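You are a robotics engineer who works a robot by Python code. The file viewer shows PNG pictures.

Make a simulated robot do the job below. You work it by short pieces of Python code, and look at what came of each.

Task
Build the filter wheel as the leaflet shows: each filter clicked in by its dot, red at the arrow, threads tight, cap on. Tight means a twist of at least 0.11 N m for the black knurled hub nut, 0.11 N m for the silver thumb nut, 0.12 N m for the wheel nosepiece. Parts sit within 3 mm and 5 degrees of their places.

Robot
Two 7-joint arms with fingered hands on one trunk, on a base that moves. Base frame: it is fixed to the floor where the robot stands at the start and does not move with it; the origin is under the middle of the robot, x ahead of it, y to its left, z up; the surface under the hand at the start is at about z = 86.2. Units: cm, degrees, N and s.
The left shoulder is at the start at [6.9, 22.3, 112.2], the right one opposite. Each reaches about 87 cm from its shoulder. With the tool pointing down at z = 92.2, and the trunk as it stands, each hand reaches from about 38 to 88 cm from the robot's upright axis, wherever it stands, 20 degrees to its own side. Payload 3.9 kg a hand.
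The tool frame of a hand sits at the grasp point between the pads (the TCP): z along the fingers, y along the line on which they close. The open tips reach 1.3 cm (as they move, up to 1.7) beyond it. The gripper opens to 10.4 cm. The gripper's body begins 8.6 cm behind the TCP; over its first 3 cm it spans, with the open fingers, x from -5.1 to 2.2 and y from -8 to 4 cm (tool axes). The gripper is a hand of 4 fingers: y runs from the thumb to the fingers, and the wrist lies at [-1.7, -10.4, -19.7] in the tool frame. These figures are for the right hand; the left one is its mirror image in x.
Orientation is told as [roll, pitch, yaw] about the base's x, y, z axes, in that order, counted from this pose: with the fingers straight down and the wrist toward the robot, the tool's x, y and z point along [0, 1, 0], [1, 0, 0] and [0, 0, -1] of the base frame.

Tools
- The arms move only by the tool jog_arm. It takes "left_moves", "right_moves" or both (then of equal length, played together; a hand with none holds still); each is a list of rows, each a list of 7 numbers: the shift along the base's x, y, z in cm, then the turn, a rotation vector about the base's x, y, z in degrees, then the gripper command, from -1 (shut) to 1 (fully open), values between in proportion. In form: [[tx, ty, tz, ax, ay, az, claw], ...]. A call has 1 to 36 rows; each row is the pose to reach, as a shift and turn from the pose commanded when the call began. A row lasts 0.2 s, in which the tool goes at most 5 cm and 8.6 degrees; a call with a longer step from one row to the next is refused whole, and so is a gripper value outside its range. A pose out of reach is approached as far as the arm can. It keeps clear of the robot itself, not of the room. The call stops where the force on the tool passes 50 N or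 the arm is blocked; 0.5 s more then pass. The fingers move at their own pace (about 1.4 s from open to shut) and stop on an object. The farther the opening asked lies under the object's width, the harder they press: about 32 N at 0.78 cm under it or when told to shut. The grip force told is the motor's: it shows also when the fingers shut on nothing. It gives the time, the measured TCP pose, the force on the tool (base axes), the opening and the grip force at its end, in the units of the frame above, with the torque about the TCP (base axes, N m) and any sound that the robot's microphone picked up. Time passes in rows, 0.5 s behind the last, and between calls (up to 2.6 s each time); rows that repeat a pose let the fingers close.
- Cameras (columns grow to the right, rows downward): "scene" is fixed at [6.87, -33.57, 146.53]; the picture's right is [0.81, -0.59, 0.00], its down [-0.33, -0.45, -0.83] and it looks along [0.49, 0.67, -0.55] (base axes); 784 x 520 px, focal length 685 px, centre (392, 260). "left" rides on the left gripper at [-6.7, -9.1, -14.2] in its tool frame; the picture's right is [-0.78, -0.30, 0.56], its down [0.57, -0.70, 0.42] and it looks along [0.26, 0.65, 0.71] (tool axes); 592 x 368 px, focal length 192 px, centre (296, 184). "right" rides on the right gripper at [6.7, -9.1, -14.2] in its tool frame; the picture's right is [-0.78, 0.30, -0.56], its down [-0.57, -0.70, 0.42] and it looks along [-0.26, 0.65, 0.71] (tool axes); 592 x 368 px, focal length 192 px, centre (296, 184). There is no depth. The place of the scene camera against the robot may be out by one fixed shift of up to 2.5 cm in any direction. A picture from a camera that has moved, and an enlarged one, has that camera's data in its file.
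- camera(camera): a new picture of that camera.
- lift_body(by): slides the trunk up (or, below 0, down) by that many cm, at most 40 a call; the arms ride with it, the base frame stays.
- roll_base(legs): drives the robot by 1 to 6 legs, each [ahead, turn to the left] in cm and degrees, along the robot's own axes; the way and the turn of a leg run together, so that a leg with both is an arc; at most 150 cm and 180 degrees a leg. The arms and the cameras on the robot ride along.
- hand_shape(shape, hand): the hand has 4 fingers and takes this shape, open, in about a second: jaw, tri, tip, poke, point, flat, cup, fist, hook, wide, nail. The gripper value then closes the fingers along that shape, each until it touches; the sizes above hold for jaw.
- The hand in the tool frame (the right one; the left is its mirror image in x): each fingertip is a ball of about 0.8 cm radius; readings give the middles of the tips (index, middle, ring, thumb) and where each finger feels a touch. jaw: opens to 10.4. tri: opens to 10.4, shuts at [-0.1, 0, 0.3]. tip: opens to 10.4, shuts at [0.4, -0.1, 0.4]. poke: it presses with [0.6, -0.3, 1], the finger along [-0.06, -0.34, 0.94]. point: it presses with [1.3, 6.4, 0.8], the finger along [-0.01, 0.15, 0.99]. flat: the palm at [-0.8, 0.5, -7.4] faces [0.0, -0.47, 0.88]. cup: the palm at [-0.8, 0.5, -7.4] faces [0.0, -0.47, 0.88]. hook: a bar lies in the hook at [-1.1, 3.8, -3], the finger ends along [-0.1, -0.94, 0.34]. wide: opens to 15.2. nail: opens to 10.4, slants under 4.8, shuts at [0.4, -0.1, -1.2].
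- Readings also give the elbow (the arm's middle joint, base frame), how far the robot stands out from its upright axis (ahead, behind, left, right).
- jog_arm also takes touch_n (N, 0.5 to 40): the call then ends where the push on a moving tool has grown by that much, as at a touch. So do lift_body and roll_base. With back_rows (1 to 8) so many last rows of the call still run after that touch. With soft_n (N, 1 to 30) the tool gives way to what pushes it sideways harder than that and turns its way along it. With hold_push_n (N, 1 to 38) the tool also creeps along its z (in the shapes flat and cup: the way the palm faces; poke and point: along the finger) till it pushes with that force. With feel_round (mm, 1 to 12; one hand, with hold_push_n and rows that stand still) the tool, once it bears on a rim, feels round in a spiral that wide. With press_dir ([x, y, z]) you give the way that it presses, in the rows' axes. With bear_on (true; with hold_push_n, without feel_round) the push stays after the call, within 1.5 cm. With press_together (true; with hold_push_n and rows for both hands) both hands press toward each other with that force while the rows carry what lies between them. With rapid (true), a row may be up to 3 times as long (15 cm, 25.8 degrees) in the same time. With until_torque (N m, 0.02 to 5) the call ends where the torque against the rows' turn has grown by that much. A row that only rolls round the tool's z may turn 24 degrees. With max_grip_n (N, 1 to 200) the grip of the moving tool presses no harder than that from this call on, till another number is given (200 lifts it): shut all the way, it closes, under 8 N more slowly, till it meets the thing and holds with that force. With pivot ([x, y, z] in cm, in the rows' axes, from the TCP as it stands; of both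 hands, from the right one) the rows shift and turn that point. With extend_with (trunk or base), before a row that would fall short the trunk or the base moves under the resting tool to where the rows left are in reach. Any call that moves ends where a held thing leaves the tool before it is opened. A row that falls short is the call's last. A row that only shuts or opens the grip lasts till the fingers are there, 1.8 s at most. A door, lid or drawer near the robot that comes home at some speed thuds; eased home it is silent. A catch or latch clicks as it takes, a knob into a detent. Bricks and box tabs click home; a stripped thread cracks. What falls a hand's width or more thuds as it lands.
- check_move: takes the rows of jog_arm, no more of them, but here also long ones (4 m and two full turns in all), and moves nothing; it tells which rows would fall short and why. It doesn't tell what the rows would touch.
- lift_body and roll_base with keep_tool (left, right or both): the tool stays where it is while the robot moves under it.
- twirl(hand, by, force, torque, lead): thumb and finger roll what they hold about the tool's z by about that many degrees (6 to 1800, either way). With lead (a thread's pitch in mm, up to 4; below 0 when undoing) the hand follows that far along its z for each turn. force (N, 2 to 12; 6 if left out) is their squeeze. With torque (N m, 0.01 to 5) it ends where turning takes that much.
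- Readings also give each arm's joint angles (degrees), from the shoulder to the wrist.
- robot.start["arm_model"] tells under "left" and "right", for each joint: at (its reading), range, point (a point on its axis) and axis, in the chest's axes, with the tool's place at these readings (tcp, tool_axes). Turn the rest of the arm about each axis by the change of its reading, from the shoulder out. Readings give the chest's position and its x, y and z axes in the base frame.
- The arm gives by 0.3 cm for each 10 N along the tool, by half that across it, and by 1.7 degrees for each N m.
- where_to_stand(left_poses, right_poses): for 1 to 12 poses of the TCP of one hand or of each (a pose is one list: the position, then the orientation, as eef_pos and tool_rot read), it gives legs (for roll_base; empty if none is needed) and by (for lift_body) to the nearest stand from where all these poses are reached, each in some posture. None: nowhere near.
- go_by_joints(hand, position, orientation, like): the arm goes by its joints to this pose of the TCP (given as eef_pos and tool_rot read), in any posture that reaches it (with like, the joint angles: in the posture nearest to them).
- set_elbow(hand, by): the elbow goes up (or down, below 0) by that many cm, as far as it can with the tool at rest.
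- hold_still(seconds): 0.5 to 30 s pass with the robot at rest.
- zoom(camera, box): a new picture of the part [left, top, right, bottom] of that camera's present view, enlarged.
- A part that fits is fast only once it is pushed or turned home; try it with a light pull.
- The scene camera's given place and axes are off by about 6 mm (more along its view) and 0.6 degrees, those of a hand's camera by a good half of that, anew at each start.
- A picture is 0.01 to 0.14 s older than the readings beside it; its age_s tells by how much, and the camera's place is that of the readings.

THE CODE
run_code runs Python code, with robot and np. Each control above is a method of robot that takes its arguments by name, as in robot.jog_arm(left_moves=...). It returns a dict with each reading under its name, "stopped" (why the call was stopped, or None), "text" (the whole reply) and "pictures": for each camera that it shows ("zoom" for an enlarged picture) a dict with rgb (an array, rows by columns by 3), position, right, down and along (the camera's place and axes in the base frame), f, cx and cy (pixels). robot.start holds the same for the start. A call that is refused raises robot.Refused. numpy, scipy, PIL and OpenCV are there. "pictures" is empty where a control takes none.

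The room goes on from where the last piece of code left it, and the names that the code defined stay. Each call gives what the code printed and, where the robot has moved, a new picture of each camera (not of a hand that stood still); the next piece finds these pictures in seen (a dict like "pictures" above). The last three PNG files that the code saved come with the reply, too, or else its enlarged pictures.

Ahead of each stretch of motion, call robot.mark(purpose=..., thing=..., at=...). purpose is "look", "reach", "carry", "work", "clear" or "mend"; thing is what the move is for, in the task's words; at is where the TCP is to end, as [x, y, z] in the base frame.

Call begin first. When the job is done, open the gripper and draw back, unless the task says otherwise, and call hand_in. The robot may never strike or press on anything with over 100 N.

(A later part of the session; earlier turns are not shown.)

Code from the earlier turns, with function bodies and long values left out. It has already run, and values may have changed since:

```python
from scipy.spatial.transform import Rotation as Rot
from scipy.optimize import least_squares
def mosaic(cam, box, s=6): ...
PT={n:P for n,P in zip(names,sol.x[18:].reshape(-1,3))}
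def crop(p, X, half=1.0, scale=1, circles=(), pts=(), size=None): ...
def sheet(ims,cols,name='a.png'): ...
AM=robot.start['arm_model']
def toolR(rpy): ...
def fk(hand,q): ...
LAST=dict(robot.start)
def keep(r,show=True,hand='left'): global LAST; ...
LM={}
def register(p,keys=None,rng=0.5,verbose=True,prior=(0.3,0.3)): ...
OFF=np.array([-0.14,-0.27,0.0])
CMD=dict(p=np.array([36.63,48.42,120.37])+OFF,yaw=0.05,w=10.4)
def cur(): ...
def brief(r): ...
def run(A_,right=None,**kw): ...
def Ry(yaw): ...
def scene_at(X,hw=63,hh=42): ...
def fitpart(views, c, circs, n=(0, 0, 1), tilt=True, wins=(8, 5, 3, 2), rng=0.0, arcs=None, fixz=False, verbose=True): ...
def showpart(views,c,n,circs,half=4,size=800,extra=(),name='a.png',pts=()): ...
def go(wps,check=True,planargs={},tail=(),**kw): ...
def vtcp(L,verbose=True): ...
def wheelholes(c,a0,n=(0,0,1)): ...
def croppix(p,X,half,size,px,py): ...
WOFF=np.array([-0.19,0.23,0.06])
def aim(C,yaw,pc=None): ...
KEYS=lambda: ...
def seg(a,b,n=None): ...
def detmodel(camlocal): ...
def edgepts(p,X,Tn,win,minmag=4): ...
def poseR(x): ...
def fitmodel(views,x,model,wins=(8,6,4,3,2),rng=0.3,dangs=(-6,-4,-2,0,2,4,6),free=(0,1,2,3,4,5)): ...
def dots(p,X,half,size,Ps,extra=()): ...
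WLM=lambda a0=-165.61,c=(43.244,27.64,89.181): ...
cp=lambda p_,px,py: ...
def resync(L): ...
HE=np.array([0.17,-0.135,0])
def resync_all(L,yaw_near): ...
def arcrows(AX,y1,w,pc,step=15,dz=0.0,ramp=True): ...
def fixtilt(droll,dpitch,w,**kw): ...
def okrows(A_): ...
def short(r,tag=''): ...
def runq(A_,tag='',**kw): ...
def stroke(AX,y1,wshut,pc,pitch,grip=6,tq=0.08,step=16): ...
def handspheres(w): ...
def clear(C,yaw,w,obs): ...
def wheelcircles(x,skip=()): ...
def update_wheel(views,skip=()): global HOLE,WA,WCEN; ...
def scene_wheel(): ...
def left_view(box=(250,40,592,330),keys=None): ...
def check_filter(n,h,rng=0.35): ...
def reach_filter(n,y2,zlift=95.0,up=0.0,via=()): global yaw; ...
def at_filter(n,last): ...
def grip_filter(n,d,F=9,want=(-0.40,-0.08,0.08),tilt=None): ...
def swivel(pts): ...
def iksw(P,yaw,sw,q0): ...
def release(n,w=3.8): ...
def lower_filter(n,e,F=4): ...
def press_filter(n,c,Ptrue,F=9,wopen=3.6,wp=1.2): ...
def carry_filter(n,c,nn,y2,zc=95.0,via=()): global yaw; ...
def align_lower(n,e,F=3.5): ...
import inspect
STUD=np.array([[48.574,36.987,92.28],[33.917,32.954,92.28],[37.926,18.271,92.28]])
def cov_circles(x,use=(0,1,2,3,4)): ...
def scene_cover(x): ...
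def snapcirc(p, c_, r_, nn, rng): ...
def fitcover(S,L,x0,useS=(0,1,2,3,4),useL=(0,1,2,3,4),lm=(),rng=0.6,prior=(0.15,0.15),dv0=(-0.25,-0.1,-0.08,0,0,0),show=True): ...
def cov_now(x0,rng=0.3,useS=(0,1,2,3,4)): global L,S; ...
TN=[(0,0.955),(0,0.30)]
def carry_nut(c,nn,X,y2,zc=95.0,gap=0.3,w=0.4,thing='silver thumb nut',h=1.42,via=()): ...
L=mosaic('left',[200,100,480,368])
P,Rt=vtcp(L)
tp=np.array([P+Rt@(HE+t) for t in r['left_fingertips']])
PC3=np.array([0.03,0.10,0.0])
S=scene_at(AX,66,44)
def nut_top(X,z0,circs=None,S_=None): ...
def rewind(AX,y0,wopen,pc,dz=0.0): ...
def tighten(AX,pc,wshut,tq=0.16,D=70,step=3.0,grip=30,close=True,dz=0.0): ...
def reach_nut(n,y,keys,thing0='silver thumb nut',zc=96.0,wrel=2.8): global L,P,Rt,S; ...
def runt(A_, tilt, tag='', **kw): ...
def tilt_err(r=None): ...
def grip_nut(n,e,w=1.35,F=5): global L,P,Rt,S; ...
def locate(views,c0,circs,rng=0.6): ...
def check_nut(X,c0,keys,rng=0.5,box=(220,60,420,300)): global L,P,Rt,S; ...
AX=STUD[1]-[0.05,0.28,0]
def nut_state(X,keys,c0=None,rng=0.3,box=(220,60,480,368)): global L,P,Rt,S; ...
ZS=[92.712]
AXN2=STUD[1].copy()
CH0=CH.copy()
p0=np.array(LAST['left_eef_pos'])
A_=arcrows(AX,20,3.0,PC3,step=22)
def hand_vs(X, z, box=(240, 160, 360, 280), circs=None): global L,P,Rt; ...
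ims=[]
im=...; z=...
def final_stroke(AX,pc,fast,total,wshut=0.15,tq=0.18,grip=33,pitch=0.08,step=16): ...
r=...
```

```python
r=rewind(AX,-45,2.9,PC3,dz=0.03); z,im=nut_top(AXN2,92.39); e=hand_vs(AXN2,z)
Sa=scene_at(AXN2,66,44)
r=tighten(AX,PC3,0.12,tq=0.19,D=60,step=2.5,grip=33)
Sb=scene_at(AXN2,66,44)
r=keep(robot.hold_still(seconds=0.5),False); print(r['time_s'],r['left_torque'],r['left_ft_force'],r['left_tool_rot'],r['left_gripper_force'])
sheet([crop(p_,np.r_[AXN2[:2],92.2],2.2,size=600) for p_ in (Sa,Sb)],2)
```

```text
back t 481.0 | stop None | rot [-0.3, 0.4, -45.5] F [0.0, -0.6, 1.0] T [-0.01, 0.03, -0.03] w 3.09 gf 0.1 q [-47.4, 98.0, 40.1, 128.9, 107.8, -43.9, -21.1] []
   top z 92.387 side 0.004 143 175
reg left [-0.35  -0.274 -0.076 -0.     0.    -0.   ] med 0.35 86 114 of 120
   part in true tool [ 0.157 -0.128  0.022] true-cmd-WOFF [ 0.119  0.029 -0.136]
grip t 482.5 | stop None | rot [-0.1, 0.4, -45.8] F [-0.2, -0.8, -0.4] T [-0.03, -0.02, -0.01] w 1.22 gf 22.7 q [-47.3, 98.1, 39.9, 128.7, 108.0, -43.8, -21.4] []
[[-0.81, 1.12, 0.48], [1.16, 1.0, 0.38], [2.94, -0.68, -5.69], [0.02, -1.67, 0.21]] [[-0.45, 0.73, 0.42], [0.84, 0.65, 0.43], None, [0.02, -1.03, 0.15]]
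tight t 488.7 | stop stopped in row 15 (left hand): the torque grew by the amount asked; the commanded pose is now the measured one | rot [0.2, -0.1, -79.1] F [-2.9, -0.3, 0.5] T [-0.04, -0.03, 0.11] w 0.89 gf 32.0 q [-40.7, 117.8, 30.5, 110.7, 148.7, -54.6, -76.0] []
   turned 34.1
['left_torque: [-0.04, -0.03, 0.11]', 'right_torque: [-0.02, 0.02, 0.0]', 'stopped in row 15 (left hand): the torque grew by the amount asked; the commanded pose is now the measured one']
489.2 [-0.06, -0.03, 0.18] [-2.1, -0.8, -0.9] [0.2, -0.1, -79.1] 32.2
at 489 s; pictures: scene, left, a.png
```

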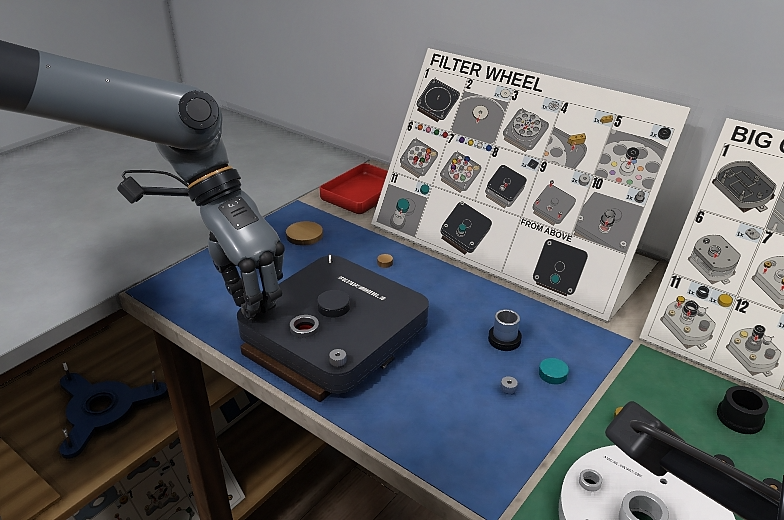

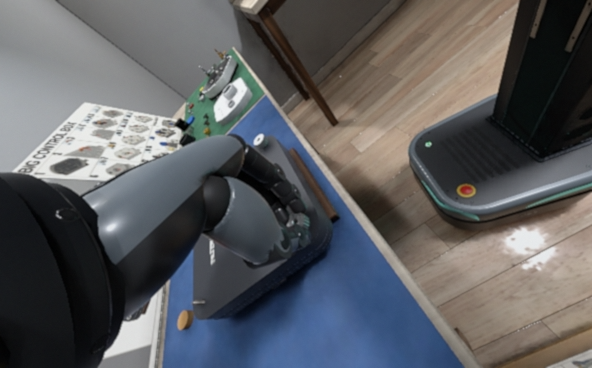

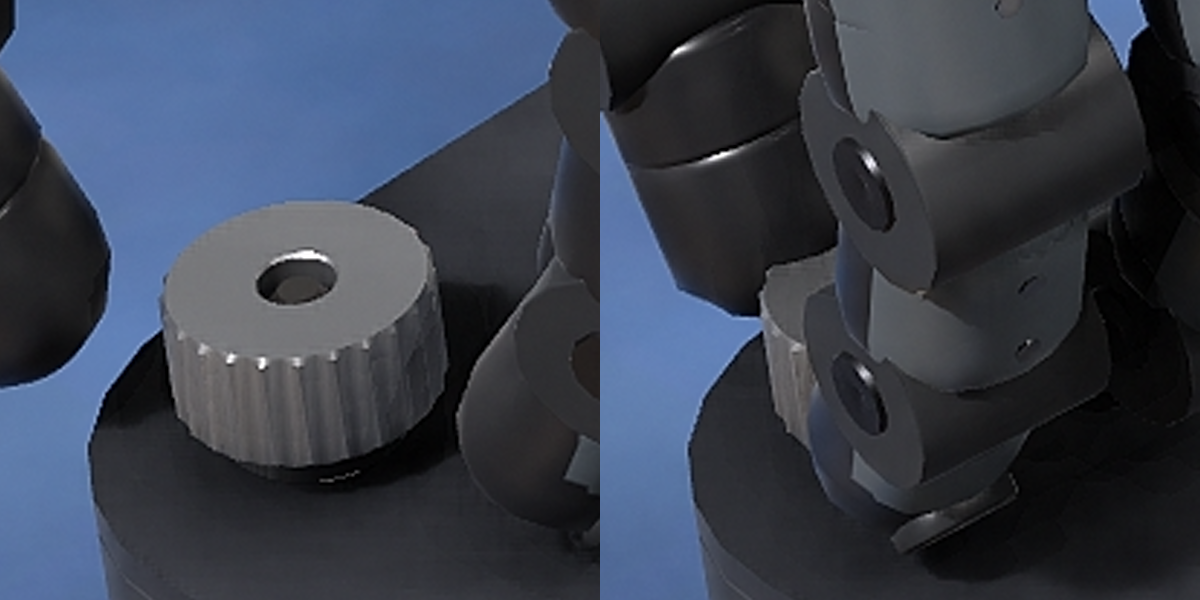

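```python
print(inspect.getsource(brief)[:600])
pw=np.array(LAST['left_eef_pos'])+OFF; print(pw,CMD)
CMD['p']=pw-np.array([-0.03,0.10,0.0])
LM['nut2']=[(np.r_[AXN2[:2],92.385],0.955)]
e=reach_nut('n3',-36,['n3','cap','nose'],wrel=2.9); print(LAST['left_elbow'])
print(nut_top(AXN2,92.385)[0])
```

```text
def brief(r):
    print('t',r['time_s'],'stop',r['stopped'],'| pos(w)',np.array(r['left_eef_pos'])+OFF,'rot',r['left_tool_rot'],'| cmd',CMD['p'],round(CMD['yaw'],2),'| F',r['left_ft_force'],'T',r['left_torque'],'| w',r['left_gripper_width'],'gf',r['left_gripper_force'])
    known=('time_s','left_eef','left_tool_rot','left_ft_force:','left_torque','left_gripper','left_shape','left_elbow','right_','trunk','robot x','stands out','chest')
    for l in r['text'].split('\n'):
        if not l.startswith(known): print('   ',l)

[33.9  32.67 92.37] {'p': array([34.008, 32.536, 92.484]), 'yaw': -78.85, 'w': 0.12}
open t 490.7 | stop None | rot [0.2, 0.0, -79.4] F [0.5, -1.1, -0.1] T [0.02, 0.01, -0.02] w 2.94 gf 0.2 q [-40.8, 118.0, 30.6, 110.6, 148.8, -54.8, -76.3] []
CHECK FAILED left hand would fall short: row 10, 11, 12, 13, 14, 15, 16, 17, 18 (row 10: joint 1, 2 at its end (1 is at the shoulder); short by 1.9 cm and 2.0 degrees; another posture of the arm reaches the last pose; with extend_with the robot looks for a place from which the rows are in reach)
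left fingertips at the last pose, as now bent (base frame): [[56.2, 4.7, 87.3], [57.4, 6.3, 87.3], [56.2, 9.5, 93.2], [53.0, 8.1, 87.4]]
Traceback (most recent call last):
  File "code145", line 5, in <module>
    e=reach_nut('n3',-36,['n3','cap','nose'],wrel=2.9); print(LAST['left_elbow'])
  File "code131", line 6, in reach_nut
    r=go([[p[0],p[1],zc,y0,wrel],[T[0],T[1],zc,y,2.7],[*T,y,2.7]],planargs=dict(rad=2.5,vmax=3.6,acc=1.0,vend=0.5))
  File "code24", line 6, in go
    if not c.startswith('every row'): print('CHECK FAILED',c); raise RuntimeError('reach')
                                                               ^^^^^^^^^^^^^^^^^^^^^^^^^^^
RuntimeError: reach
at 491 s; pictures: scene, left
```

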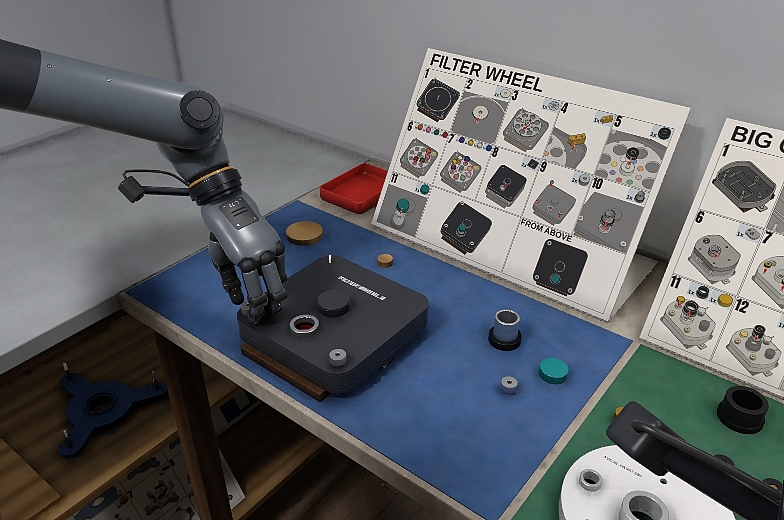

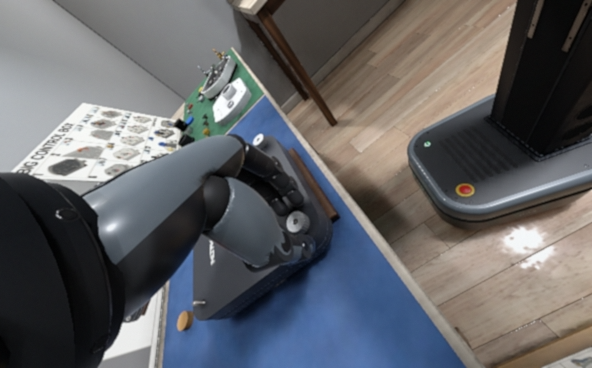

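```python
CH=np.array(LAST['chest position']) if 'chest position' in LAST else CH0+[0,0,2.1]; print(CH)
q0=np.array(LAST['left_joint angles']); sw0=swivel(fk('left',q0)[2]); print(sw0)
o0=iksw(np.r_[CMD['p'][:2],97.5],-79,sw0,q0); print(o0[0].round(0),o0[1])
T=aim([PT['n3'][0],PT['n3'][1],87.70],-36,[0.0,0.08,0])
o1=iksw(np.r_[T[:2],96],-36,70,np.array([50,47,-54,99,57,-61,24.])); print(o1[0].round(0),o1[1],o1[2])
for f in np.linspace(0,1,11):
    q_=o0[0]+(o1[0]-o0[0])*f; p_,R_,pts=fk('left',q_); print(round(f,1),(p_+CH).round(1),'tool z',R_[:,2].round(2),'elbow',(pts[3]+CH).round(0))
```

```text
[ -9.92   0.17 114.22]
123.32493155619522
[-10. 120.   6. 113. 153. -59. -73.] 5.13235246160794e-14
[ 61.  48. -51. 100.  62. -67.  24.] 2.2722269984886978e-13 [ 22.445  37.682 108.374]
0.0 [33.9 32.6 97.5] tool z [-0. -0. -1.] elbow [  1.  48. 128.]
0.1 [35.3 34.9 97.1] tool z [-0.01 -0.   -1.  ] elbow [  0.  49. 125.]
0.2 [36.9 36.2 96.1] tool z [-0.04 -0.01 -1.  ] elbow [  0.  50. 122.]
0.3 [38.8 36.2 94.8] tool z [-0.06 -0.03 -1.  ] elbow [  1.  51. 119.]
0.4 [41.  35.  93.5] tool z [-0.09 -0.05 -0.99] elbow [  3.  51. 115.]
0.5 [43.6 32.6 92.4] tool z [-0.11 -0.07 -0.99] elbow [  6.  50. 113.]
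0.6 [46.3 29.1 91.7] tool z [-0.13 -0.07 -0.99] elbow [  9.  49. 110.]
0.7 [49.  24.5 91.7] tool z [-0.13 -0.06 -0.99] elbow [ 12.  47. 109.]
0.8 [51.5 19.1 92.4] tool z [-0.11 -0.05 -0.99] elbow [ 16.  45. 108.]
0.9 [53.5 13.  93.9] tool z [-0.07 -0.02 -1.  ] elbow [ 19.  41. 108.]
1.0 [54.7  6.3 96. ] tool z [ 0. -0. -1.] elbow [ 22.  38. 108.]
at 491 s; pictures: none, as the robot has not moved
```

```python
p=CMD['p'].copy(); y0=CMD['yaw']
robot.mark(purpose='clear',thing='silver thumb nut',at=[float(p[0]),float(p[1]),96.0])
r=go([[p[0],p[1],96.0,y0,2.9]],planargs=dict(vmax=2,acc=0.9))
robot.mark(purpose='reach',thing='silver thumb nut',at=[float(t) for t in T])
r=keep(robot.set_elbow(hand='left',by=-18),False); brief(r); print(r['left_elbow'])
r=go([[T[0],T[1],96.0,-36,2.7],[T[0],T[1],89.3,-36,2.7]],planargs=dict(rad=3,vmax=3.8,acc=1.0,vend=0.6))
print(nut_top(AXN2,92.385)[0])
S=scene_at(PT['n3']); L=mosaic('left',[200,100,400,300]); L['dv']=np.r_[-0.3,-0.18,-0.1,0,0,0]; register(L,['n3','cap'],rng=0.48,prior=(0.2,0.1)); L['cmd']=cur(); P,Rt=vtcp(L)
e=Rt.T@(PT['n3']-P)-HE; print('nut in true tool',e,'true-cmd-WOFF',P+Rt@HE-CMD['p']-WOFF)
tp=np.array([P+Rt@(HE+t) for t in r['left_fingertips']])
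sheet([crop(p_,PT['n3'],4,size=600,circles=LM['n3'],pts=tp) for p_ in (S,L)],2)
```

```text
t 491.9 stop None | pos(w) [33.69 32.66 96.01] rot [0.2, 0.0, -79.4] | cmd [33.93 32.57 96.  ] -78.85 | F [-0.3, 0.0, -0.3] T [0.0, -0.02, -0.01] | w 2.96 gf 0.0
    left_fingertips: [[-0.87, 2.25, 0.39], [1.02, 2.23, 0.42], [2.97, -0.79, -5.46], [-0.02, -2.41, 0.25]]
    left_joint angles: [-34.5, 112.1, 31.9, 112.7, 143.4, -61.1, -68.9]
    left joints allow a turn about the tool's z of: [130.0, -80.0]
t 492.3 stop None | pos(w) [33.71 32.67 96.  ] rot [0.2, 0.0, -79.4] | cmd [33.93 32.57 96.  ] -78.85 | F [-0.4, 0.0, 0.8] T [0.0, 0.05, 0.02] | w 2.96 gf 0.1
    left_fingertips: [[-0.87, 2.25, 0.39], [1.02, 2.23, 0.42], [2.97, -0.79, -5.46], [-0.02, -2.41, 0.25]]
    left_joint angles: [-34.5, 112.2, 31.9, 112.6, 143.4, -61.1, -68.9]
    left hand out of reach, approached as far as the arm can: row 1
[0.15, 49.01, 125.21]
CHECK FAILED left hand would fall short: row 9, 10, 11, 12, 13, 14, 15, 16 (row 9: joint 1, 2 at its end (1 is at the shoulder); short by 1.5 cm and 2.0 degrees; another posture of the arm reaches the last pose; with extend_with the robot looks for a place from which the rows are in reach)
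left fingertips at the last pose, as now bent (base frame): [[56.2, 4.7, 89.0], [57.4, 6.3, 89.0], [56.2, 9.5, 94.8], [53.0, 8.1, 89.1]]
Traceback (most recent call last):
  File "code147", line 6, in <module>
    r=go([[T[0],T[1],96.0,-36,2.7],[T[0],T[1],89.3,-36,2.7]],planargs=dict(rad=3,vmax=3.8,acc=1.0,vend=0.6))
  File "code24", line 6, in go
    if not c.startswith('every row'): print('CHECK FAILED',c); raise RuntimeError('reach')
                                                               ^^^^^^^^^^^^^^^^^^^^^^^^^^^
RuntimeError: reach
at 492 s; pictures: scene, left
```

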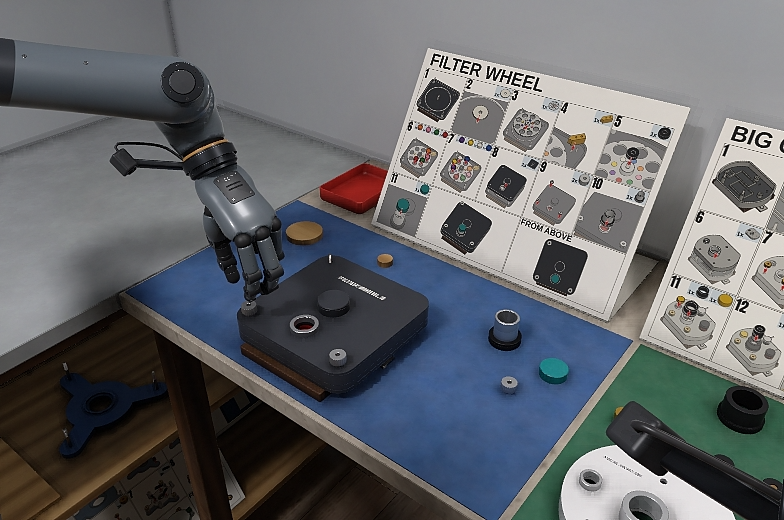

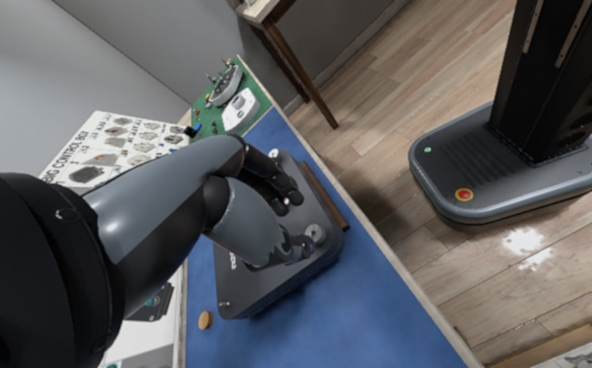

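```python
print(OFF, LAST['text'].split('\n')[-3:])
q0=np.array(LAST['left_joint angles']); p_,R_,pts=fk('left',q0); print((p_+CH).round(2),LAST['left_eef_pos'],(pts[3]+CH).round(1),swivel(pts))
def ik_near(P,yaw,q0):
    Rt=toolR([0,0,yaw]); lo,hi=np.array(AM['left']['range']).T
    def f(q):
        p,R,pts=fk('left',q); return np.r_[(p+CH-P)*3,np.degrees(Rot.from_matrix(R@Rt.T).as_rotvec()),0.01*(q-q0)]
    return least_squares(f,q0,bounds=(lo,hi)).x
qa=ik_near(np.r_[CMD['p'][:2],102],-79,q0); qb=iksw(np.r_[T[:2],99],-36,72,np.array([50,47,-54,99,57,-61,24.]))[0]; print(qa.round(0),qb.round(0))
for f in np.linspace(0,1,11):
    q_=qa+(qb-qa)*f; p_,R_,pts=fk('left',q_); print(round(f,1),(p_+CH).round(1),'tool z',R_[:,2].round(2),'elbow',(pts[3]+CH).round(0))
```

```text
[-0.14 -0.27  0.  ] ['stands out: [54.2, 23.5, 56.5, 56.2]', 'chest position: [-9.92, 0.17, 114.22]', 'chest axes: [[1.0, 0.002, -0.0001], [-0.002, 1.0, 0.0], [0.0001, 0.0, 1.0]]']
[33.99 32.92 96.13] [33.85, 32.94, 96.0] [  0.3  49.2 124.9] 114.86524194167994
[-30. 108.  38. 112. 141. -70. -61.] [ 64.  50. -51. 101.  66. -68.  25.]
0.0 [ 33.9  32.6 102. ] tool z [-0. -0. -1.] elbow [ -1.  50. 124.]
0.1 [ 35.3  35.8 101.4] tool z [-0.01 -0.   -1.  ] elbow [ -2.  51. 121.]
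0.2 [ 36.8  37.7 100.3] tool z [-0.02 -0.03 -1.  ] elbow [ -1.  51. 118.]
0.3 [38.8 38.  98.7] tool z [-0.05 -0.06 -1.  ] elbow [ -0.  51. 115.]
0.4 [41.1 36.9 97.2] tool z [-0.07 -0.1  -0.99] elbow [  2.  51. 112.]
0.5 [43.9 34.2 95.8] tool z [-0.1  -0.13 -0.99] elbow [  5.  50. 110.]
0.6 [46.8 30.2 95.1] tool z [-0.11 -0.15 -0.98] elbow [  8.  49. 108.]
0.7 [49.5 25.1 95. ] tool z [-0.12 -0.14 -0.98] elbow [ 12.  47. 107.]
0.8 [51.9 19.3 95.7] tool z [-0.11 -0.11 -0.99] elbow [ 16.  44. 107.]
0.9 [53.7 12.9 97.1] tool z [-0.07 -0.06 -1.  ] elbow [ 20.  41. 108.]
1.0 [54.7  6.3 99. ] tool z [ 0. -0. -1.] elbow [ 23.  38. 110.]
at 492 s; pictures: none, as the robot has not moved
```

```python
p=CMD['p'].copy()
r=go([[p[0],p[1],102.5,CMD['yaw'],2.7]],planargs=dict(vmax=3,acc=1.2))
Tz=np.r_[T[:2],100.5]; raw=Tz+[-0.03,0.10,0]-OFF
qb=iksw(Tz,-36,72,np.array([50,47,-54,99,57,-61,24.]))[0]
r=keep(robot.go_by_joints(hand='left',position=raw.round(2).tolist(),orientation=[0,0,-36.2],like=qb.round(1).tolist()),False)
CMD['p']=Tz.copy(); CMD['yaw']=-36.0; brief(r); print(r['left_elbow'])
assert not r['stopped']
r=go([[T[0],T[1],89.6,-36,2.7]],planargs=dict(vmax=3.2,acc=1.2,vend=0.7))
print(nut_top(AXN2,92.385)[0])
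S=scene_at(PT['n3']); L=mosaic('left',[200,100,400,300]); L['dv']=np.r_[-0.3,-0.18,-0.1,0,0,0]; register(L,['n3','cap'],rng=0.48,prior=(0.2,0.1)); L['cmd']=cur(); P,Rt=vtcp(L)
e=Rt.T@(PT['n3']-P)-HE; print('nut in true tool',e,'true-cmd-WOFF',P+Rt@HE-CMD['p']-WOFF)
tp=np.array([P+Rt@(HE+t) for t in r['left_fingertips']])
sheet([crop(p_,PT['n3'],4,size=600,circles=LM['n3'],pts=tp) for p_ in (S,L)],2)
```

```text
t 493.8 stop None | pos(w) [ 34.03  32.56 102.55] rot [0.2, -0.1, -79.4] | cmd [ 33.93  32.57 102.5 ] -78.85 | F [0.6, 0.2, 0.2] T [-0.01, -0.03, 0.03] | w 2.77 gf 0.0
    left_fingertips: [[-0.9, 2.02, 0.46], [1.1, 2.07, 0.34], [2.97, -0.79, -5.46], [-0.02, -2.32, 0.28]]
    left_joint angles: [-27.9, 108.2, 36.7, 111.4, 141.7, -71.2, -61.2]
    left joints allow a turn about the tool's z of: [130.0, -90.0]
t 497.3 stop None | pos(w) [ 54.66   6.39 100.51] rot [-0.1, 0.1, -36.3] | cmd [ 54.72    6.273 100.5  ] -36.0 | F [0.0, -0.6, -0.5] T [0.0, 0.0, -0.01] | w 2.77 gf 0.2
    left_fingertips: [[-0.9, 2.02, 0.46], [1.1, 2.07, 0.34], [2.97, -0.79, -5.46], [-0.02, -2.32, 0.28]]
    left_joint angles: [65.2, 49.5, -48.6, 100.2, 67.5, -70.5, 23.6]
[22.87, 37.59, 110.52]
t 498.9 stop None | pos(w) [54.73  6.27 89.47] rot [-0.2, 0.1, -36.3] | cmd [54.72   6.273 89.6  ] -36.0 | F [0.6, -0.4, 0.1] T [0.0, 0.0, 0.01] | w 2.77 gf 0.1
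    left_fingertips: [[-0.9, 2.02, 0.46], [1.1, 2.07, 0.34], [2.97, -0.79, -5.46], [-0.02, -2.32, 0.28]]
    left_joint angles: [55.7, 46.5, -53.9, 98.6, 57.7, -60.8, 23.7]
    left joints allow a turn about the tool's z of: [90.0, -150.0]
   top z 92.387 side 0.001 140 174
92.3871751759233
reg left [-0.255 -0.316 -0.097  0.002  0.017 -0.001] med 0.24 50 53 of 163
vtcp [54.663  6.192 89.441] [ -0.13  -0.02 -36.1 ] minus cmd [-0.057 -0.081 -0.159]
nut in true tool [ 0.007 -0.076  1.743] true-cmd-WOFF [ 0.124 -0.094 -0.219]
at 499 s; pictures: scene, left, a.png
```

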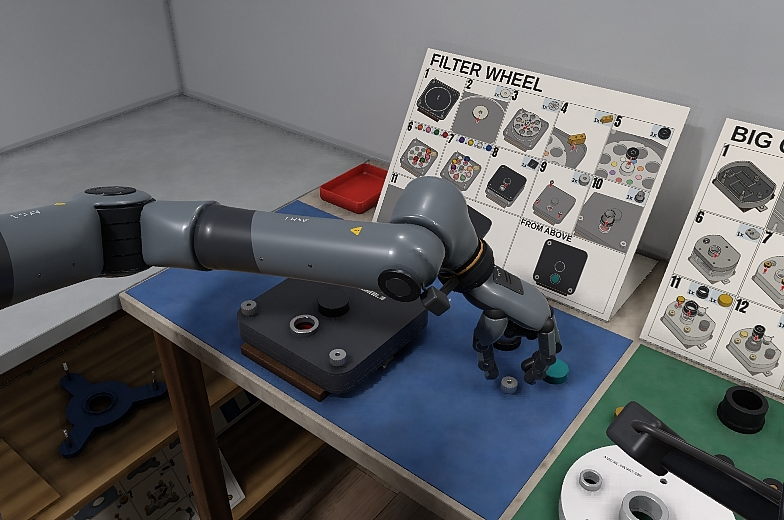

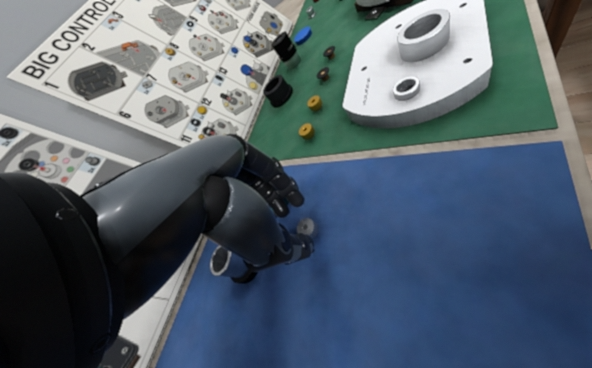

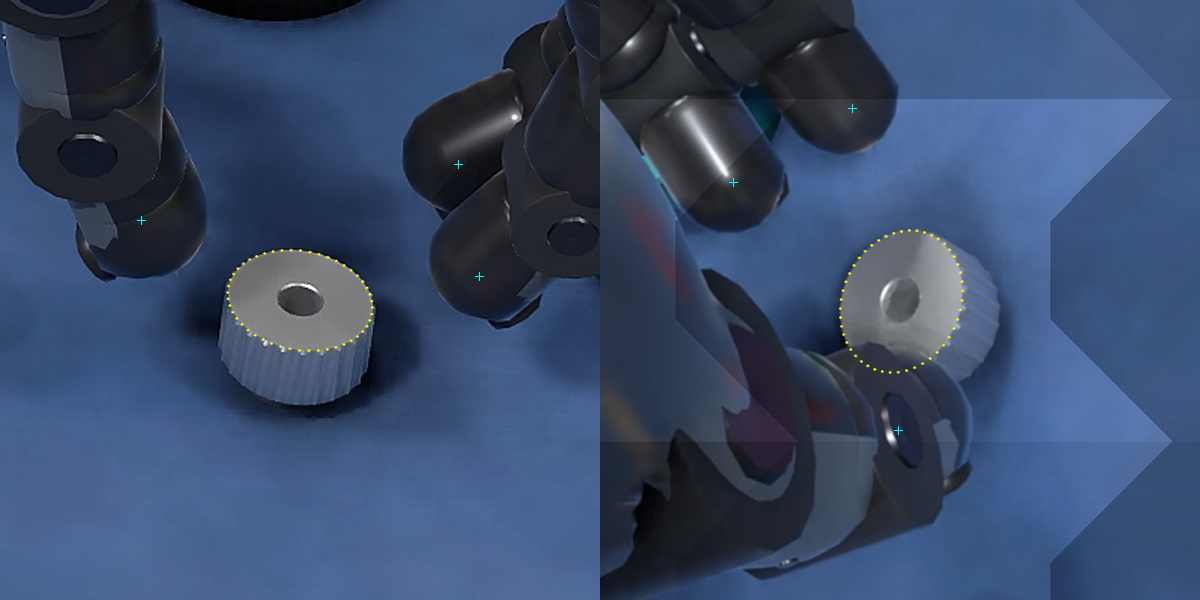

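```python
d=Ry(-36)@(e-np.array([0.10,0.02,-0.06])); p0=CMD['p'].copy(); p=p0+d
A_=[[*(p0+f*d),-36,2.7] for f in (0.2,0.55,0.85,1.0)]+[[*p,-36,1.3]]*3
r=runq(A_,'grip',max_grip_n=5); print(r['left_fingertips'],r['left_touch'])
LM.pop('n3'); dv=L['dv']; S=scene_at(PT['n3']); L=mosaic('left',[240,160,360,280]); L['dv']=dv.copy(); L['cmd']=cur(); P,Rt=vtcp(L)
c,nn=fitpart([S,L],PT['n3'],TN,rng=0.2); print('nut in true tool',Rt.T@(c-P)-HE)
showpart([S,L],c,nn,TN+[(-1.0,0.98)],half=3,size=600)
```

```text
grip t 501.5 | stop None | rot [-0.2, 0.1, -36.3] F [0.1, 0.1, -0.7] T [-0.02, -0.01, -0.01] w 1.71 gf 3.8 q [54.1, 46.2, -54.7, 98.2, 56.2, -59.2, 23.6] []
[[-0.8, 1.58, 0.48], [1.13, 1.51, 0.38], [3.04, -0.6, -6.01], [-0.01, -1.55, 0.19]] [[-0.45, 1.09, 0.3], [0.88, 0.91, 0.29], None, [0.01, -0.78, 0.28]]
vtcp [54.489  6.334 87.754] [ -0.03  -0.03 -36.09] minus cmd [-0.099  0.08  -0.043]
part [54.686  6.457 87.791] tilt(x,y) [ 1.3 -0.4] med 0.82 260 421 | in tool(cmd) [ 0.221 -0.04   0.006]
nut in true tool [ 0.045  0.222 -0.037]
at 501 s; pictures: scene, left, a.png
```

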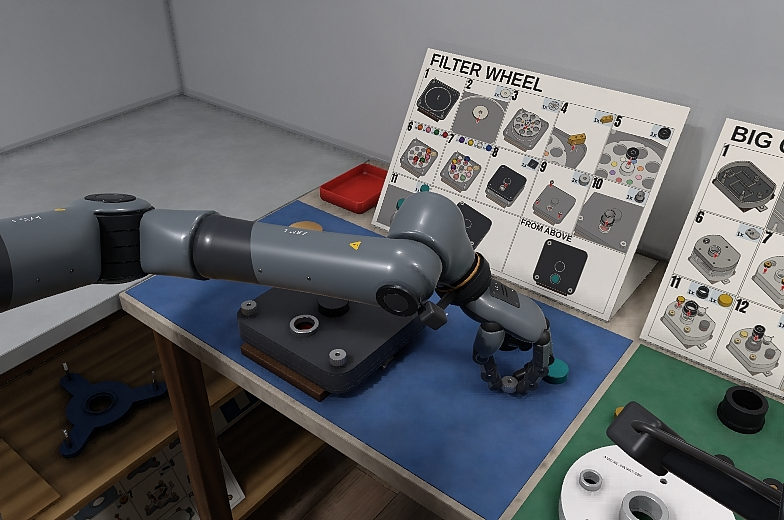

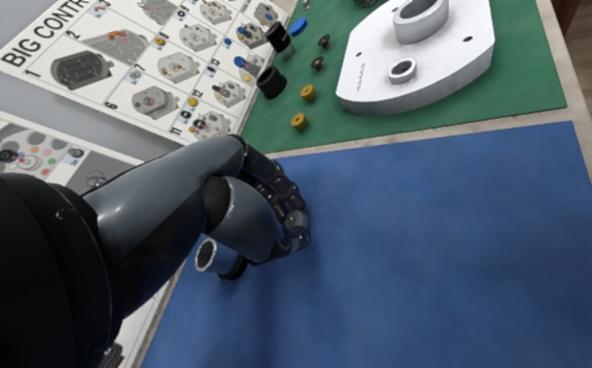

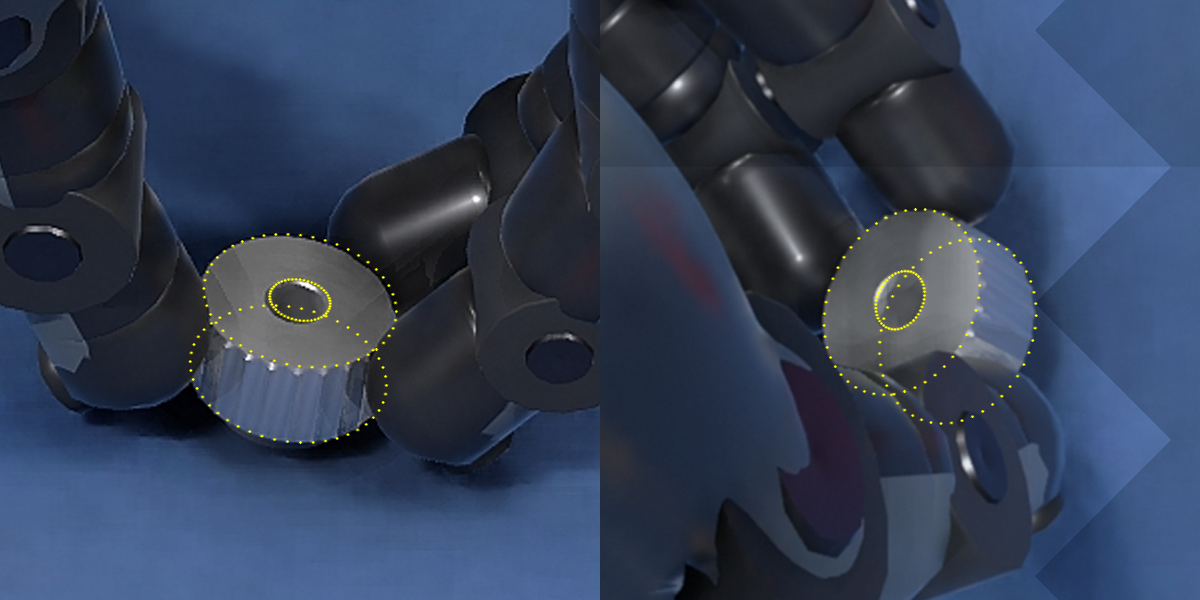

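```python
c=CMD['p']+WOFF+Ry(CMD['yaw'])@np.array([0.12,0.1,-0.03]); nn=np.array([0,0,1.])
YP=-36.
r=carry_nut(c,nn,STUD[0],YP,w=1.3,gap=0.35)
L['dv']=np.r_[-0.22,-0.12,-0.1,0,0,0]
c,nn,e=check_nut(STUD[0],STUD[0]+[0,0,1.72],['cap','port','nut1','nose','knob'],rng=0.6,box=(250,40,520,280))
```

```text
t 505.0 stop None | pos(w) [48.58 36.92 93.96] rot [-0.2, 0.1, -36.3] | cmd [48.613 36.719 93.96 ] -36.0 | F [0.3, -0.4, 0.1] T [-0.01, -0.01, 0.01] | w 1.47 gf 4.0
    left_fingertips: [[-0.74, 1.5, 0.35], [1.07, 1.48, 0.38], [3.0, -0.61, -6.13], [0.01, -1.55, 0.29]]
    left_touch: [[-0.51, 1.04, 0.44], [0.82, 0.94, 0.29], -, [0.07, -0.77, 0.31]]
    left_joint angles: [31.7, 86.4, -29.5, 103.0, 98.9, -54.9, -15.5]
    left joints allow a turn about the tool's z of: [150.0, -180.0]
reg left [-0.189  0.03  -0.11  -0.233 -0.154 -0.031] med 0.31 326 377 of 421
vtcp [48.458 37.004 93.925] [ -0.2   -0.17 -36.15] minus cmd [-0.154  0.286 -0.035]
locate [48.654 37.172 93.919] [-1.1  1.4 -1.1 -0.5]
part [48.636 37.163 93.951] tilt(x,y) [ 1.7 -1.3] med 0.83 219 381 | in tool(cmd) [ 0.374 -0.242  0.009]
nut in true tool [ 0.063  0.185 -0.027] bottom - stud tip [0.02  0.208 0.252] top 93.951
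at 505 s; pictures: scene, left, a.png
```

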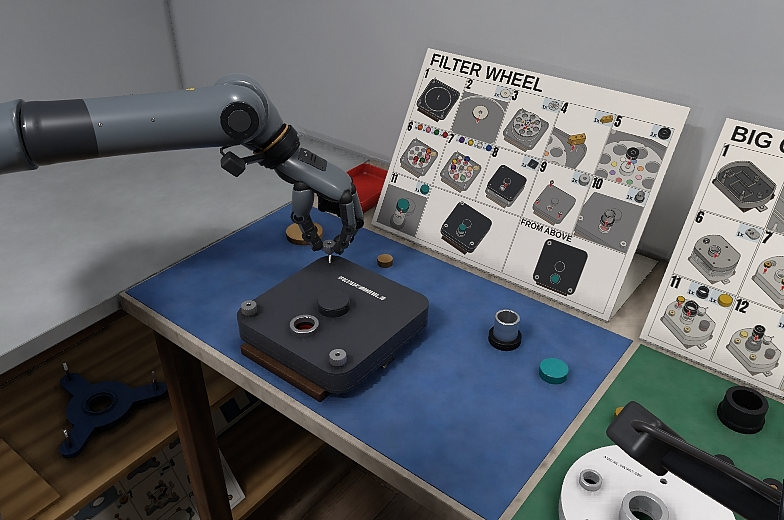

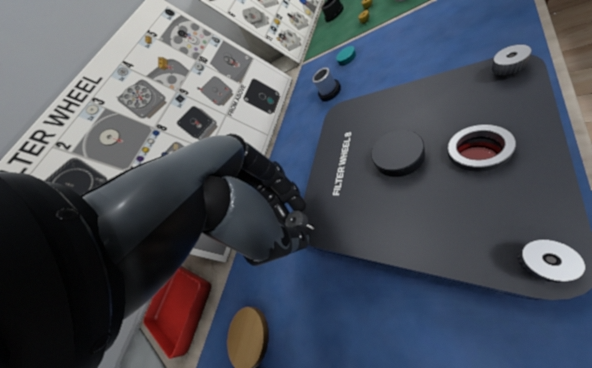

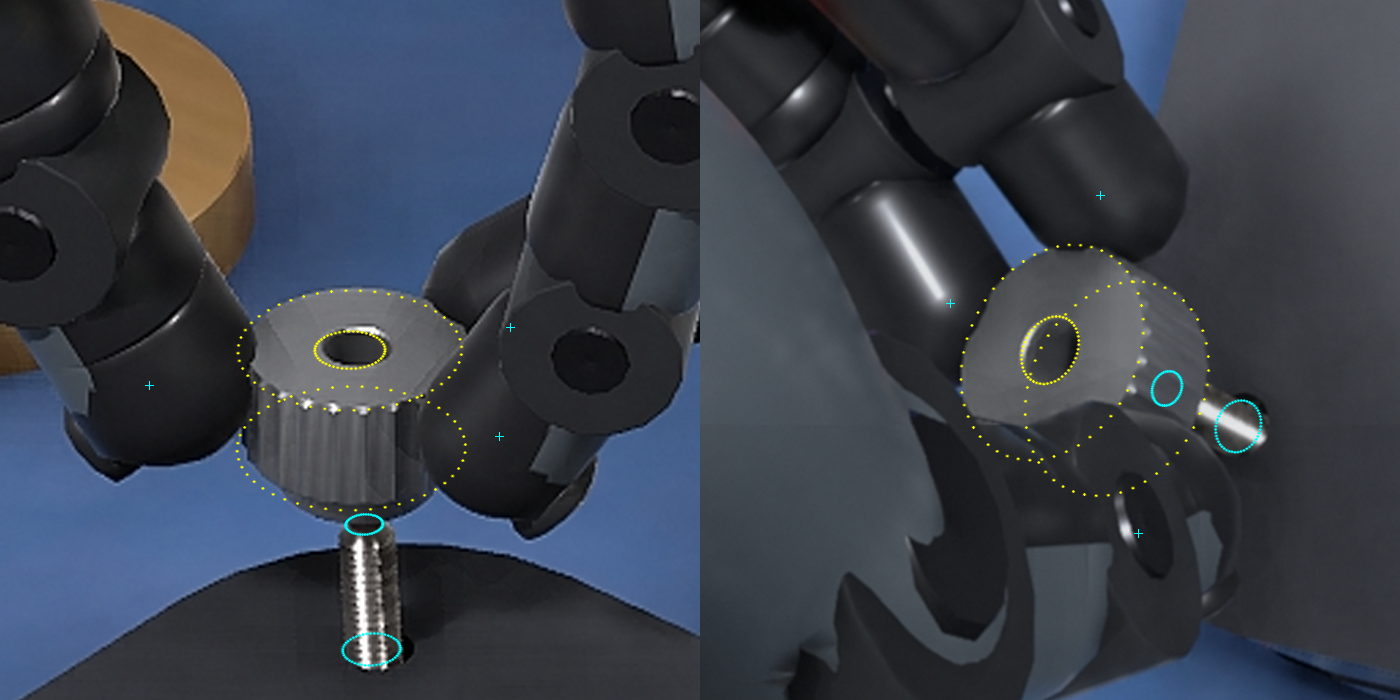

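```python
d=np.array([-0.065,-0.16,-0.08]); p=CMD['p']+d
r=run([[*p,YP,1.3]])
c,nn,e=check_nut(STUD[0],c+d,['cap','port','nut1','nose','knob'],rng=0.3,box=(250,40,520,280))
c2=locate([S,L],c,TN,0.2); print(c2-STUD[0])
if np.hypot(*(c2-STUD[0])[:2])<0.11:
    d=-0.5*np.r_[(c2-STUD[0])[:2],0]; p=CMD['p']+d; z0=LAST['left_eef_pos'][2]; D=c2[2]-92.76
    r=run([[p[0],p[1],p[2]-f*D,YP,1.3] for f in (0.06,0.15,0.27,0.42,0.58,0.74,0.88,1.0)],touch_n=3.5)
    c,nn,e=check_nut(STUD[0],np.r_[STUD[0][:2],c2[2]+r['left_eef_pos'][2]-z0],['cap','port','nut1','nose','knob'],rng=0.4,box=(250,40,520,280))
```

```text
t 505.6 stop None | pos(w) [48.36 36.67 93.92] rot [-0.1, 0.0, -36.3] | cmd [48.548 36.559 93.88 ] -36.0 | F [1.0, -0.1, -0.3] T [0.02, -0.02, -0.02] | w 1.47 gf 4.7
    left_fingertips: [[-0.74, 1.5, 0.35], [1.07, 1.48, 0.38], [3.0, -0.61, -6.13], [0.01, -1.55, 0.29]]
    left_touch: [[-0.48, 1.04, 0.29], [0.8, 0.85, 0.31], -, [0.1, -0.82, 0.34]]
    left_joint angles: [31.5, 86.7, -29.4, 103.6, 98.7, -54.6, -15.0]
    left joints allow a turn about the tool's z of: [150.0, -180.0]
reg left [-0.213 -0.149 -0.038 -0.134 -0.079 -0.152] med 0.31 325 383 of 422
vtcp [48.29  36.745 93.881] [ -0.13  -0.15 -36.23] minus cmd [-0.258  0.186  0.001]
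locate [48.482 36.906 93.863] [-1.   1.3 -1.  -0.5]
part [48.489 36.901 93.886] tilt(x,y) [ 1.8 -1.7] med 0.8 236 413 | in tool(cmd) [ 0.242 -0.249 -0.006]
nut in true tool [ 0.073  0.203 -0.006] bottom - stud tip [-0.13  -0.044  0.187] top 93.886
locate [48.49  36.901 93.854] [-0.9  1.1 -0.9 -0.4]
[-0.084 -0.086  1.574]
at 506 s; pictures: scene, a.png
```

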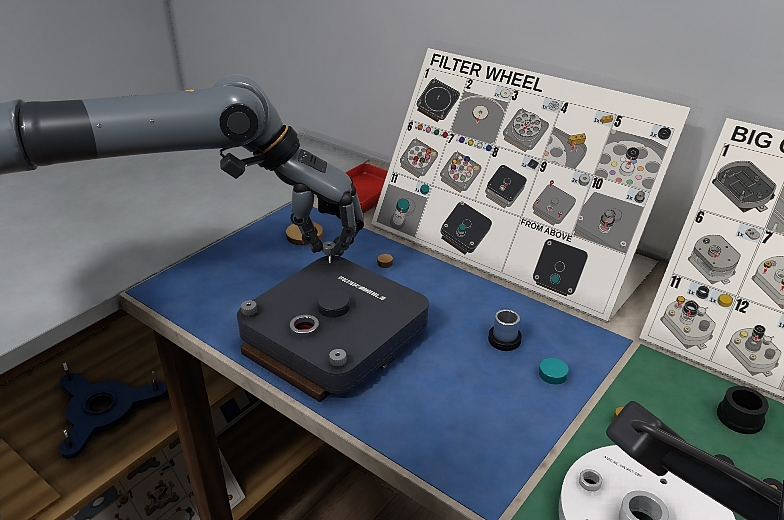

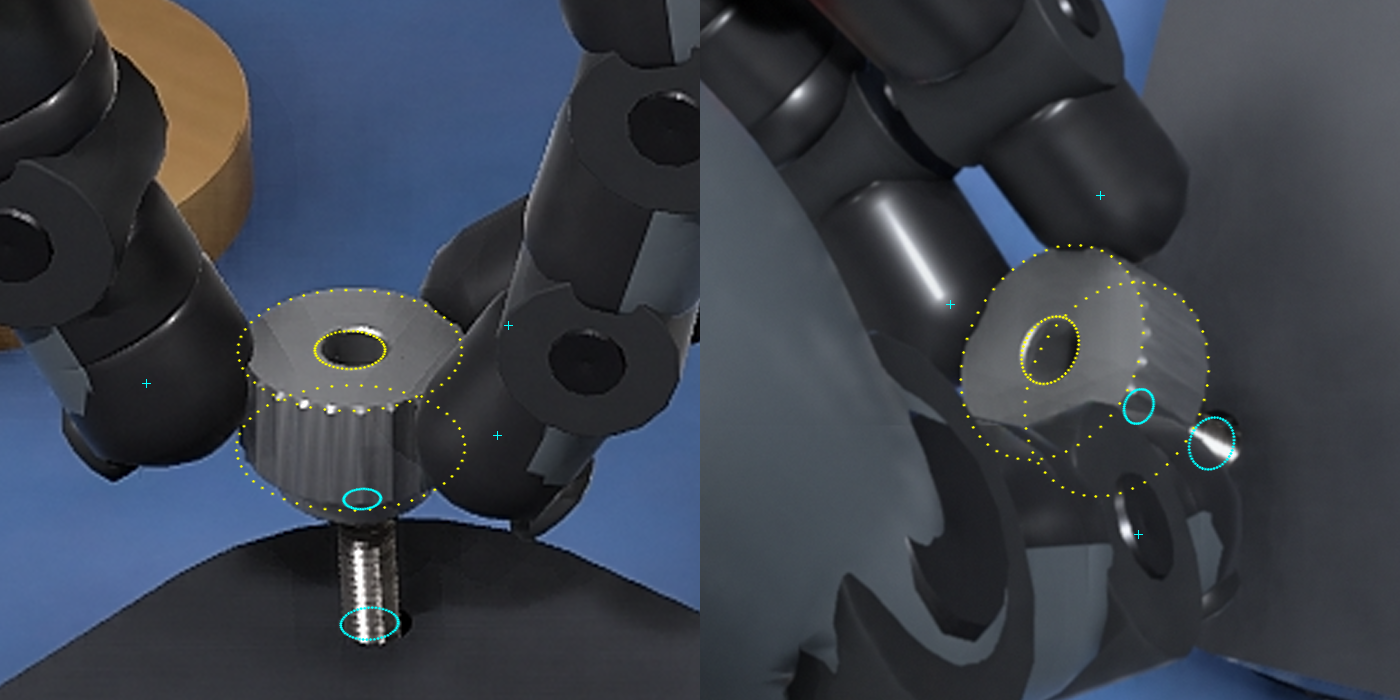

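```python
p=CMD['p']+[0.06,0.04,0]; z0=LAST['left_eef_pos'][2]; D=c2[2]-92.76
r=run([[p[0],p[1],p[2]-f*D,YP,1.3] for f in (0.03,0.1,0.22,0.38,0.55,0.72,0.88,1.0)],touch_n=3.5)
c,nn,e=check_nut(STUD[0],np.r_[STUD[0][:2],c2[2]+r['left_eef_pos'][2]-z0],['cap','port','nut1','nose','knob'],rng=0.4,box=(250,40,520,280))
print('true-cmd-WOFF',P+Rt@HE-CMD['p']-WOFF)
```

```text
!! CMD uncertain
t 507.4 stop stopped in row 6 (left hand): the force on the tool changed by as much as was asked; the commanded pose now lies on the row's line, as far along as the tool got | pos(w) [48.44 36.72 93.69] rot [-0.2, 0.1, -36.3] | cmd [48.608 36.599 92.786] -36.0 | F [0.4, 0.1, -0.4] T [0.0, 0.02, 0.01] | w 1.47 gf 5.2
    left_fingertips: [[-0.74, 1.5, 0.35], [1.14, 1.37, 0.33], [3.0, -0.43, -6.31], [-0.14, -1.51, 0.28]]
    left_touch: [[-0.58, 1.06, 0.28], [0.79, 0.95, 0.35], -, [0.11, -0.83, 0.31]]
    left_joint angles: [31.3, 86.2, -29.6, 103.4, 98.2, -54.4, -15.0]
    left joints allow a turn about the tool's z of: [150.0, -180.0]
    stopped in row 6 (left hand): the force on the tool changed by as much as was asked; the commanded pose now lies on the row's line, as far along as the tool got
reg left [-0.213 -0.1   -0.167 -0.173 -0.073 -0.116] med 0.28 324 377 of 422
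vtcp [48.348 36.698 93.453] [ -0.17  -0.12 -36.19] minus cmd [-0.259  0.099  0.667]
locate [48.493 36.863 93.519] [-0.9  1.2 -0.9 -0.4]
part [48.513 36.862 93.499] tilt(x,y) [-3.2 -5.3] med 0.66 277 413 | in tool(cmd) [ 0.158 -0.231 -0.713]
nut in true tool [ 0.059  0.172 -0.047] bottom - stud tip [ 0.018  0.005 -0.193] top 93.499
true-cmd-WOFF [-0.078  0.086  0.606]
at 507 s; pictures: scene, left, a.png
```

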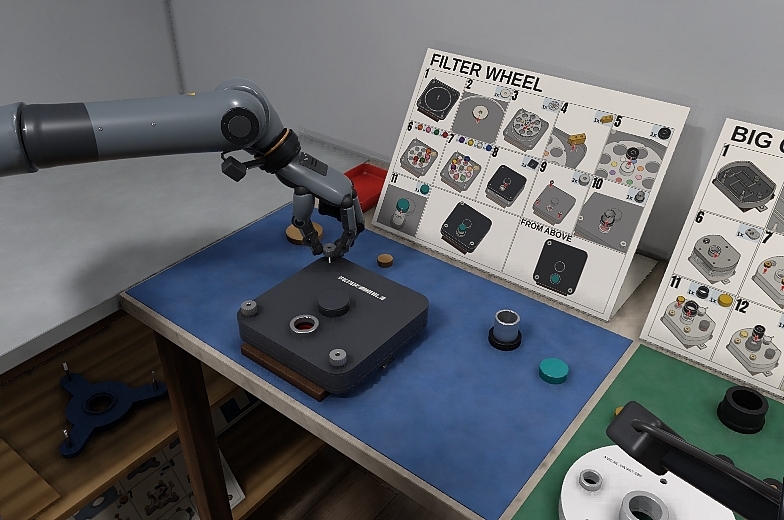

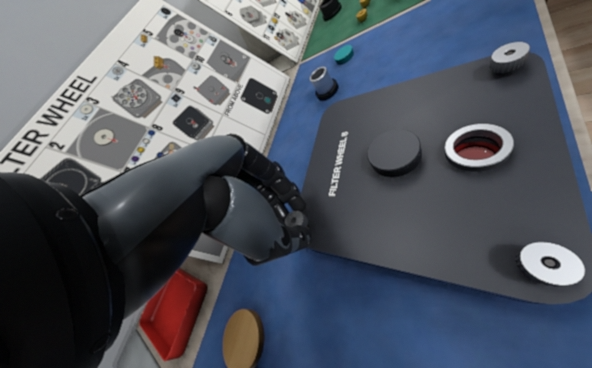

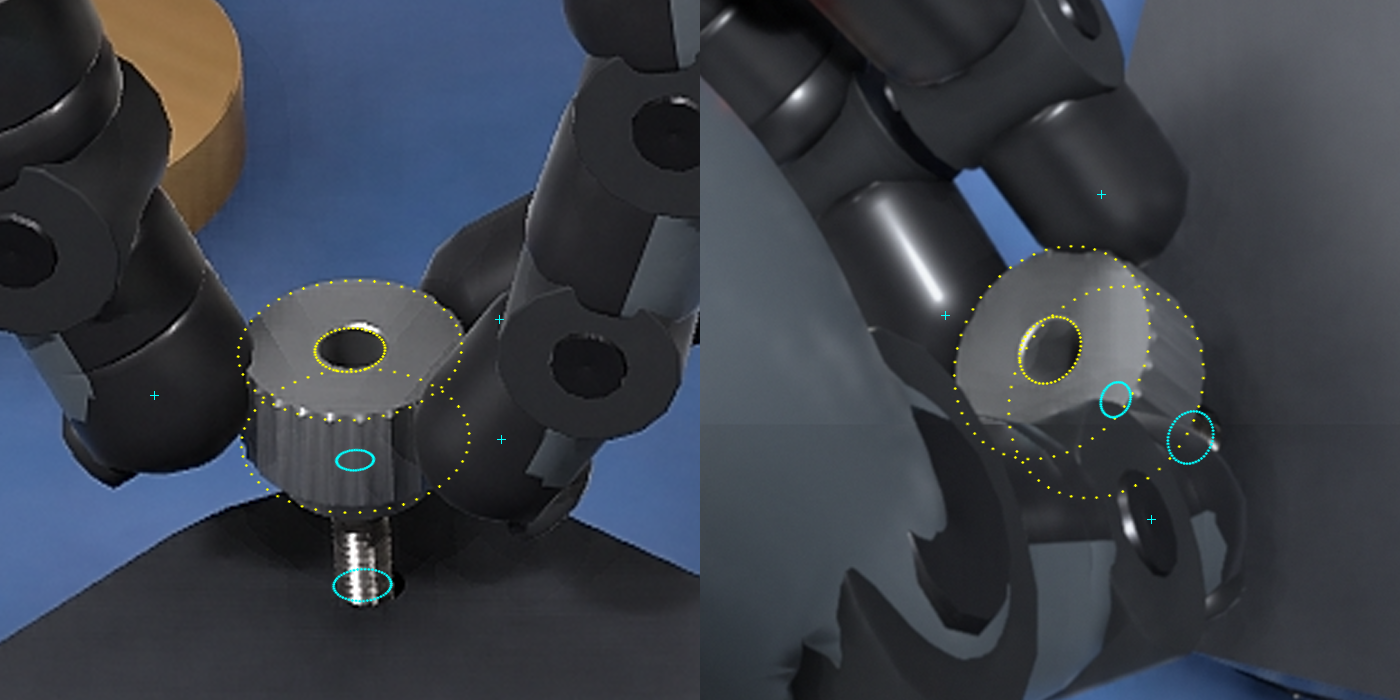

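```python
CMD['p'][2]=93.48
p=CMD['p']+[0.04,0.09,0]; z0=c[2]
r=run([[p[0],p[1],p[2]-dz,YP,1.3] for dz in (0.0,0.08,0.2,0.35,0.5,0.63,0.73)],touch_n=4)
c,nn,e=check_nut(STUD[0],np.r_[STUD[0][:2],92.85],['cap','port','nut1','nose','knob'],rng=0.5,box=(250,40,520,280))
print('true-cmd-WOFF',P+Rt@HE-CMD['p']-WOFF)
```

```text
t 509.4 stop None | pos(w) [48.44 36.92 92.68] rot [-0.2, 0.1, -36.3] | cmd [48.648 36.689 92.75 ] -36.0 | F [-1.3, -0.2, -1.7] T [-0.02, -0.05, -0.02] | w 1.51 gf 5.3
    left_fingertips: [[-0.74, 1.5, 0.35], [1.14, 1.37, 0.33], [3.0, -0.43, -6.31], [-0.07, -1.58, 0.37]]
    left_touch: [[-0.54, 0.96, 0.41], [0.83, 1.0, 0.34], -, [0.13, -0.8, 0.35]]
    left_joint angles: [30.9, 85.5, -30.0, 102.9, 97.7, -53.8, -15.5]
    left joints allow a turn about the tool's z of: [150.0, -180.0]
reg left [-0.271 -0.2   -0.082 -0.12  -0.013 -0.08 ] med 0.29 285 325 of 368
vtcp [48.424 36.858 92.642] [ -0.22  -0.12 -36.2 ] minus cmd [-0.224  0.169 -0.108]
locate [48.542 37.019 92.685] [-0.5  0.7 -0.5 -0.2]
part [48.58  37.027 92.664] tilt(x,y) [-1.  -0.5] med 0.76 259 419 | in tool(cmd) [ 0.234 -0.253  0.086]
nut in true tool [ 0.058  0.161 -0.023] bottom - stud tip [ 0.031  0.053 -1.036] top 92.664
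true-cmd-WOFF [-0.042  0.156 -0.169]
at 509 s; pictures: scene, left, a.png
```

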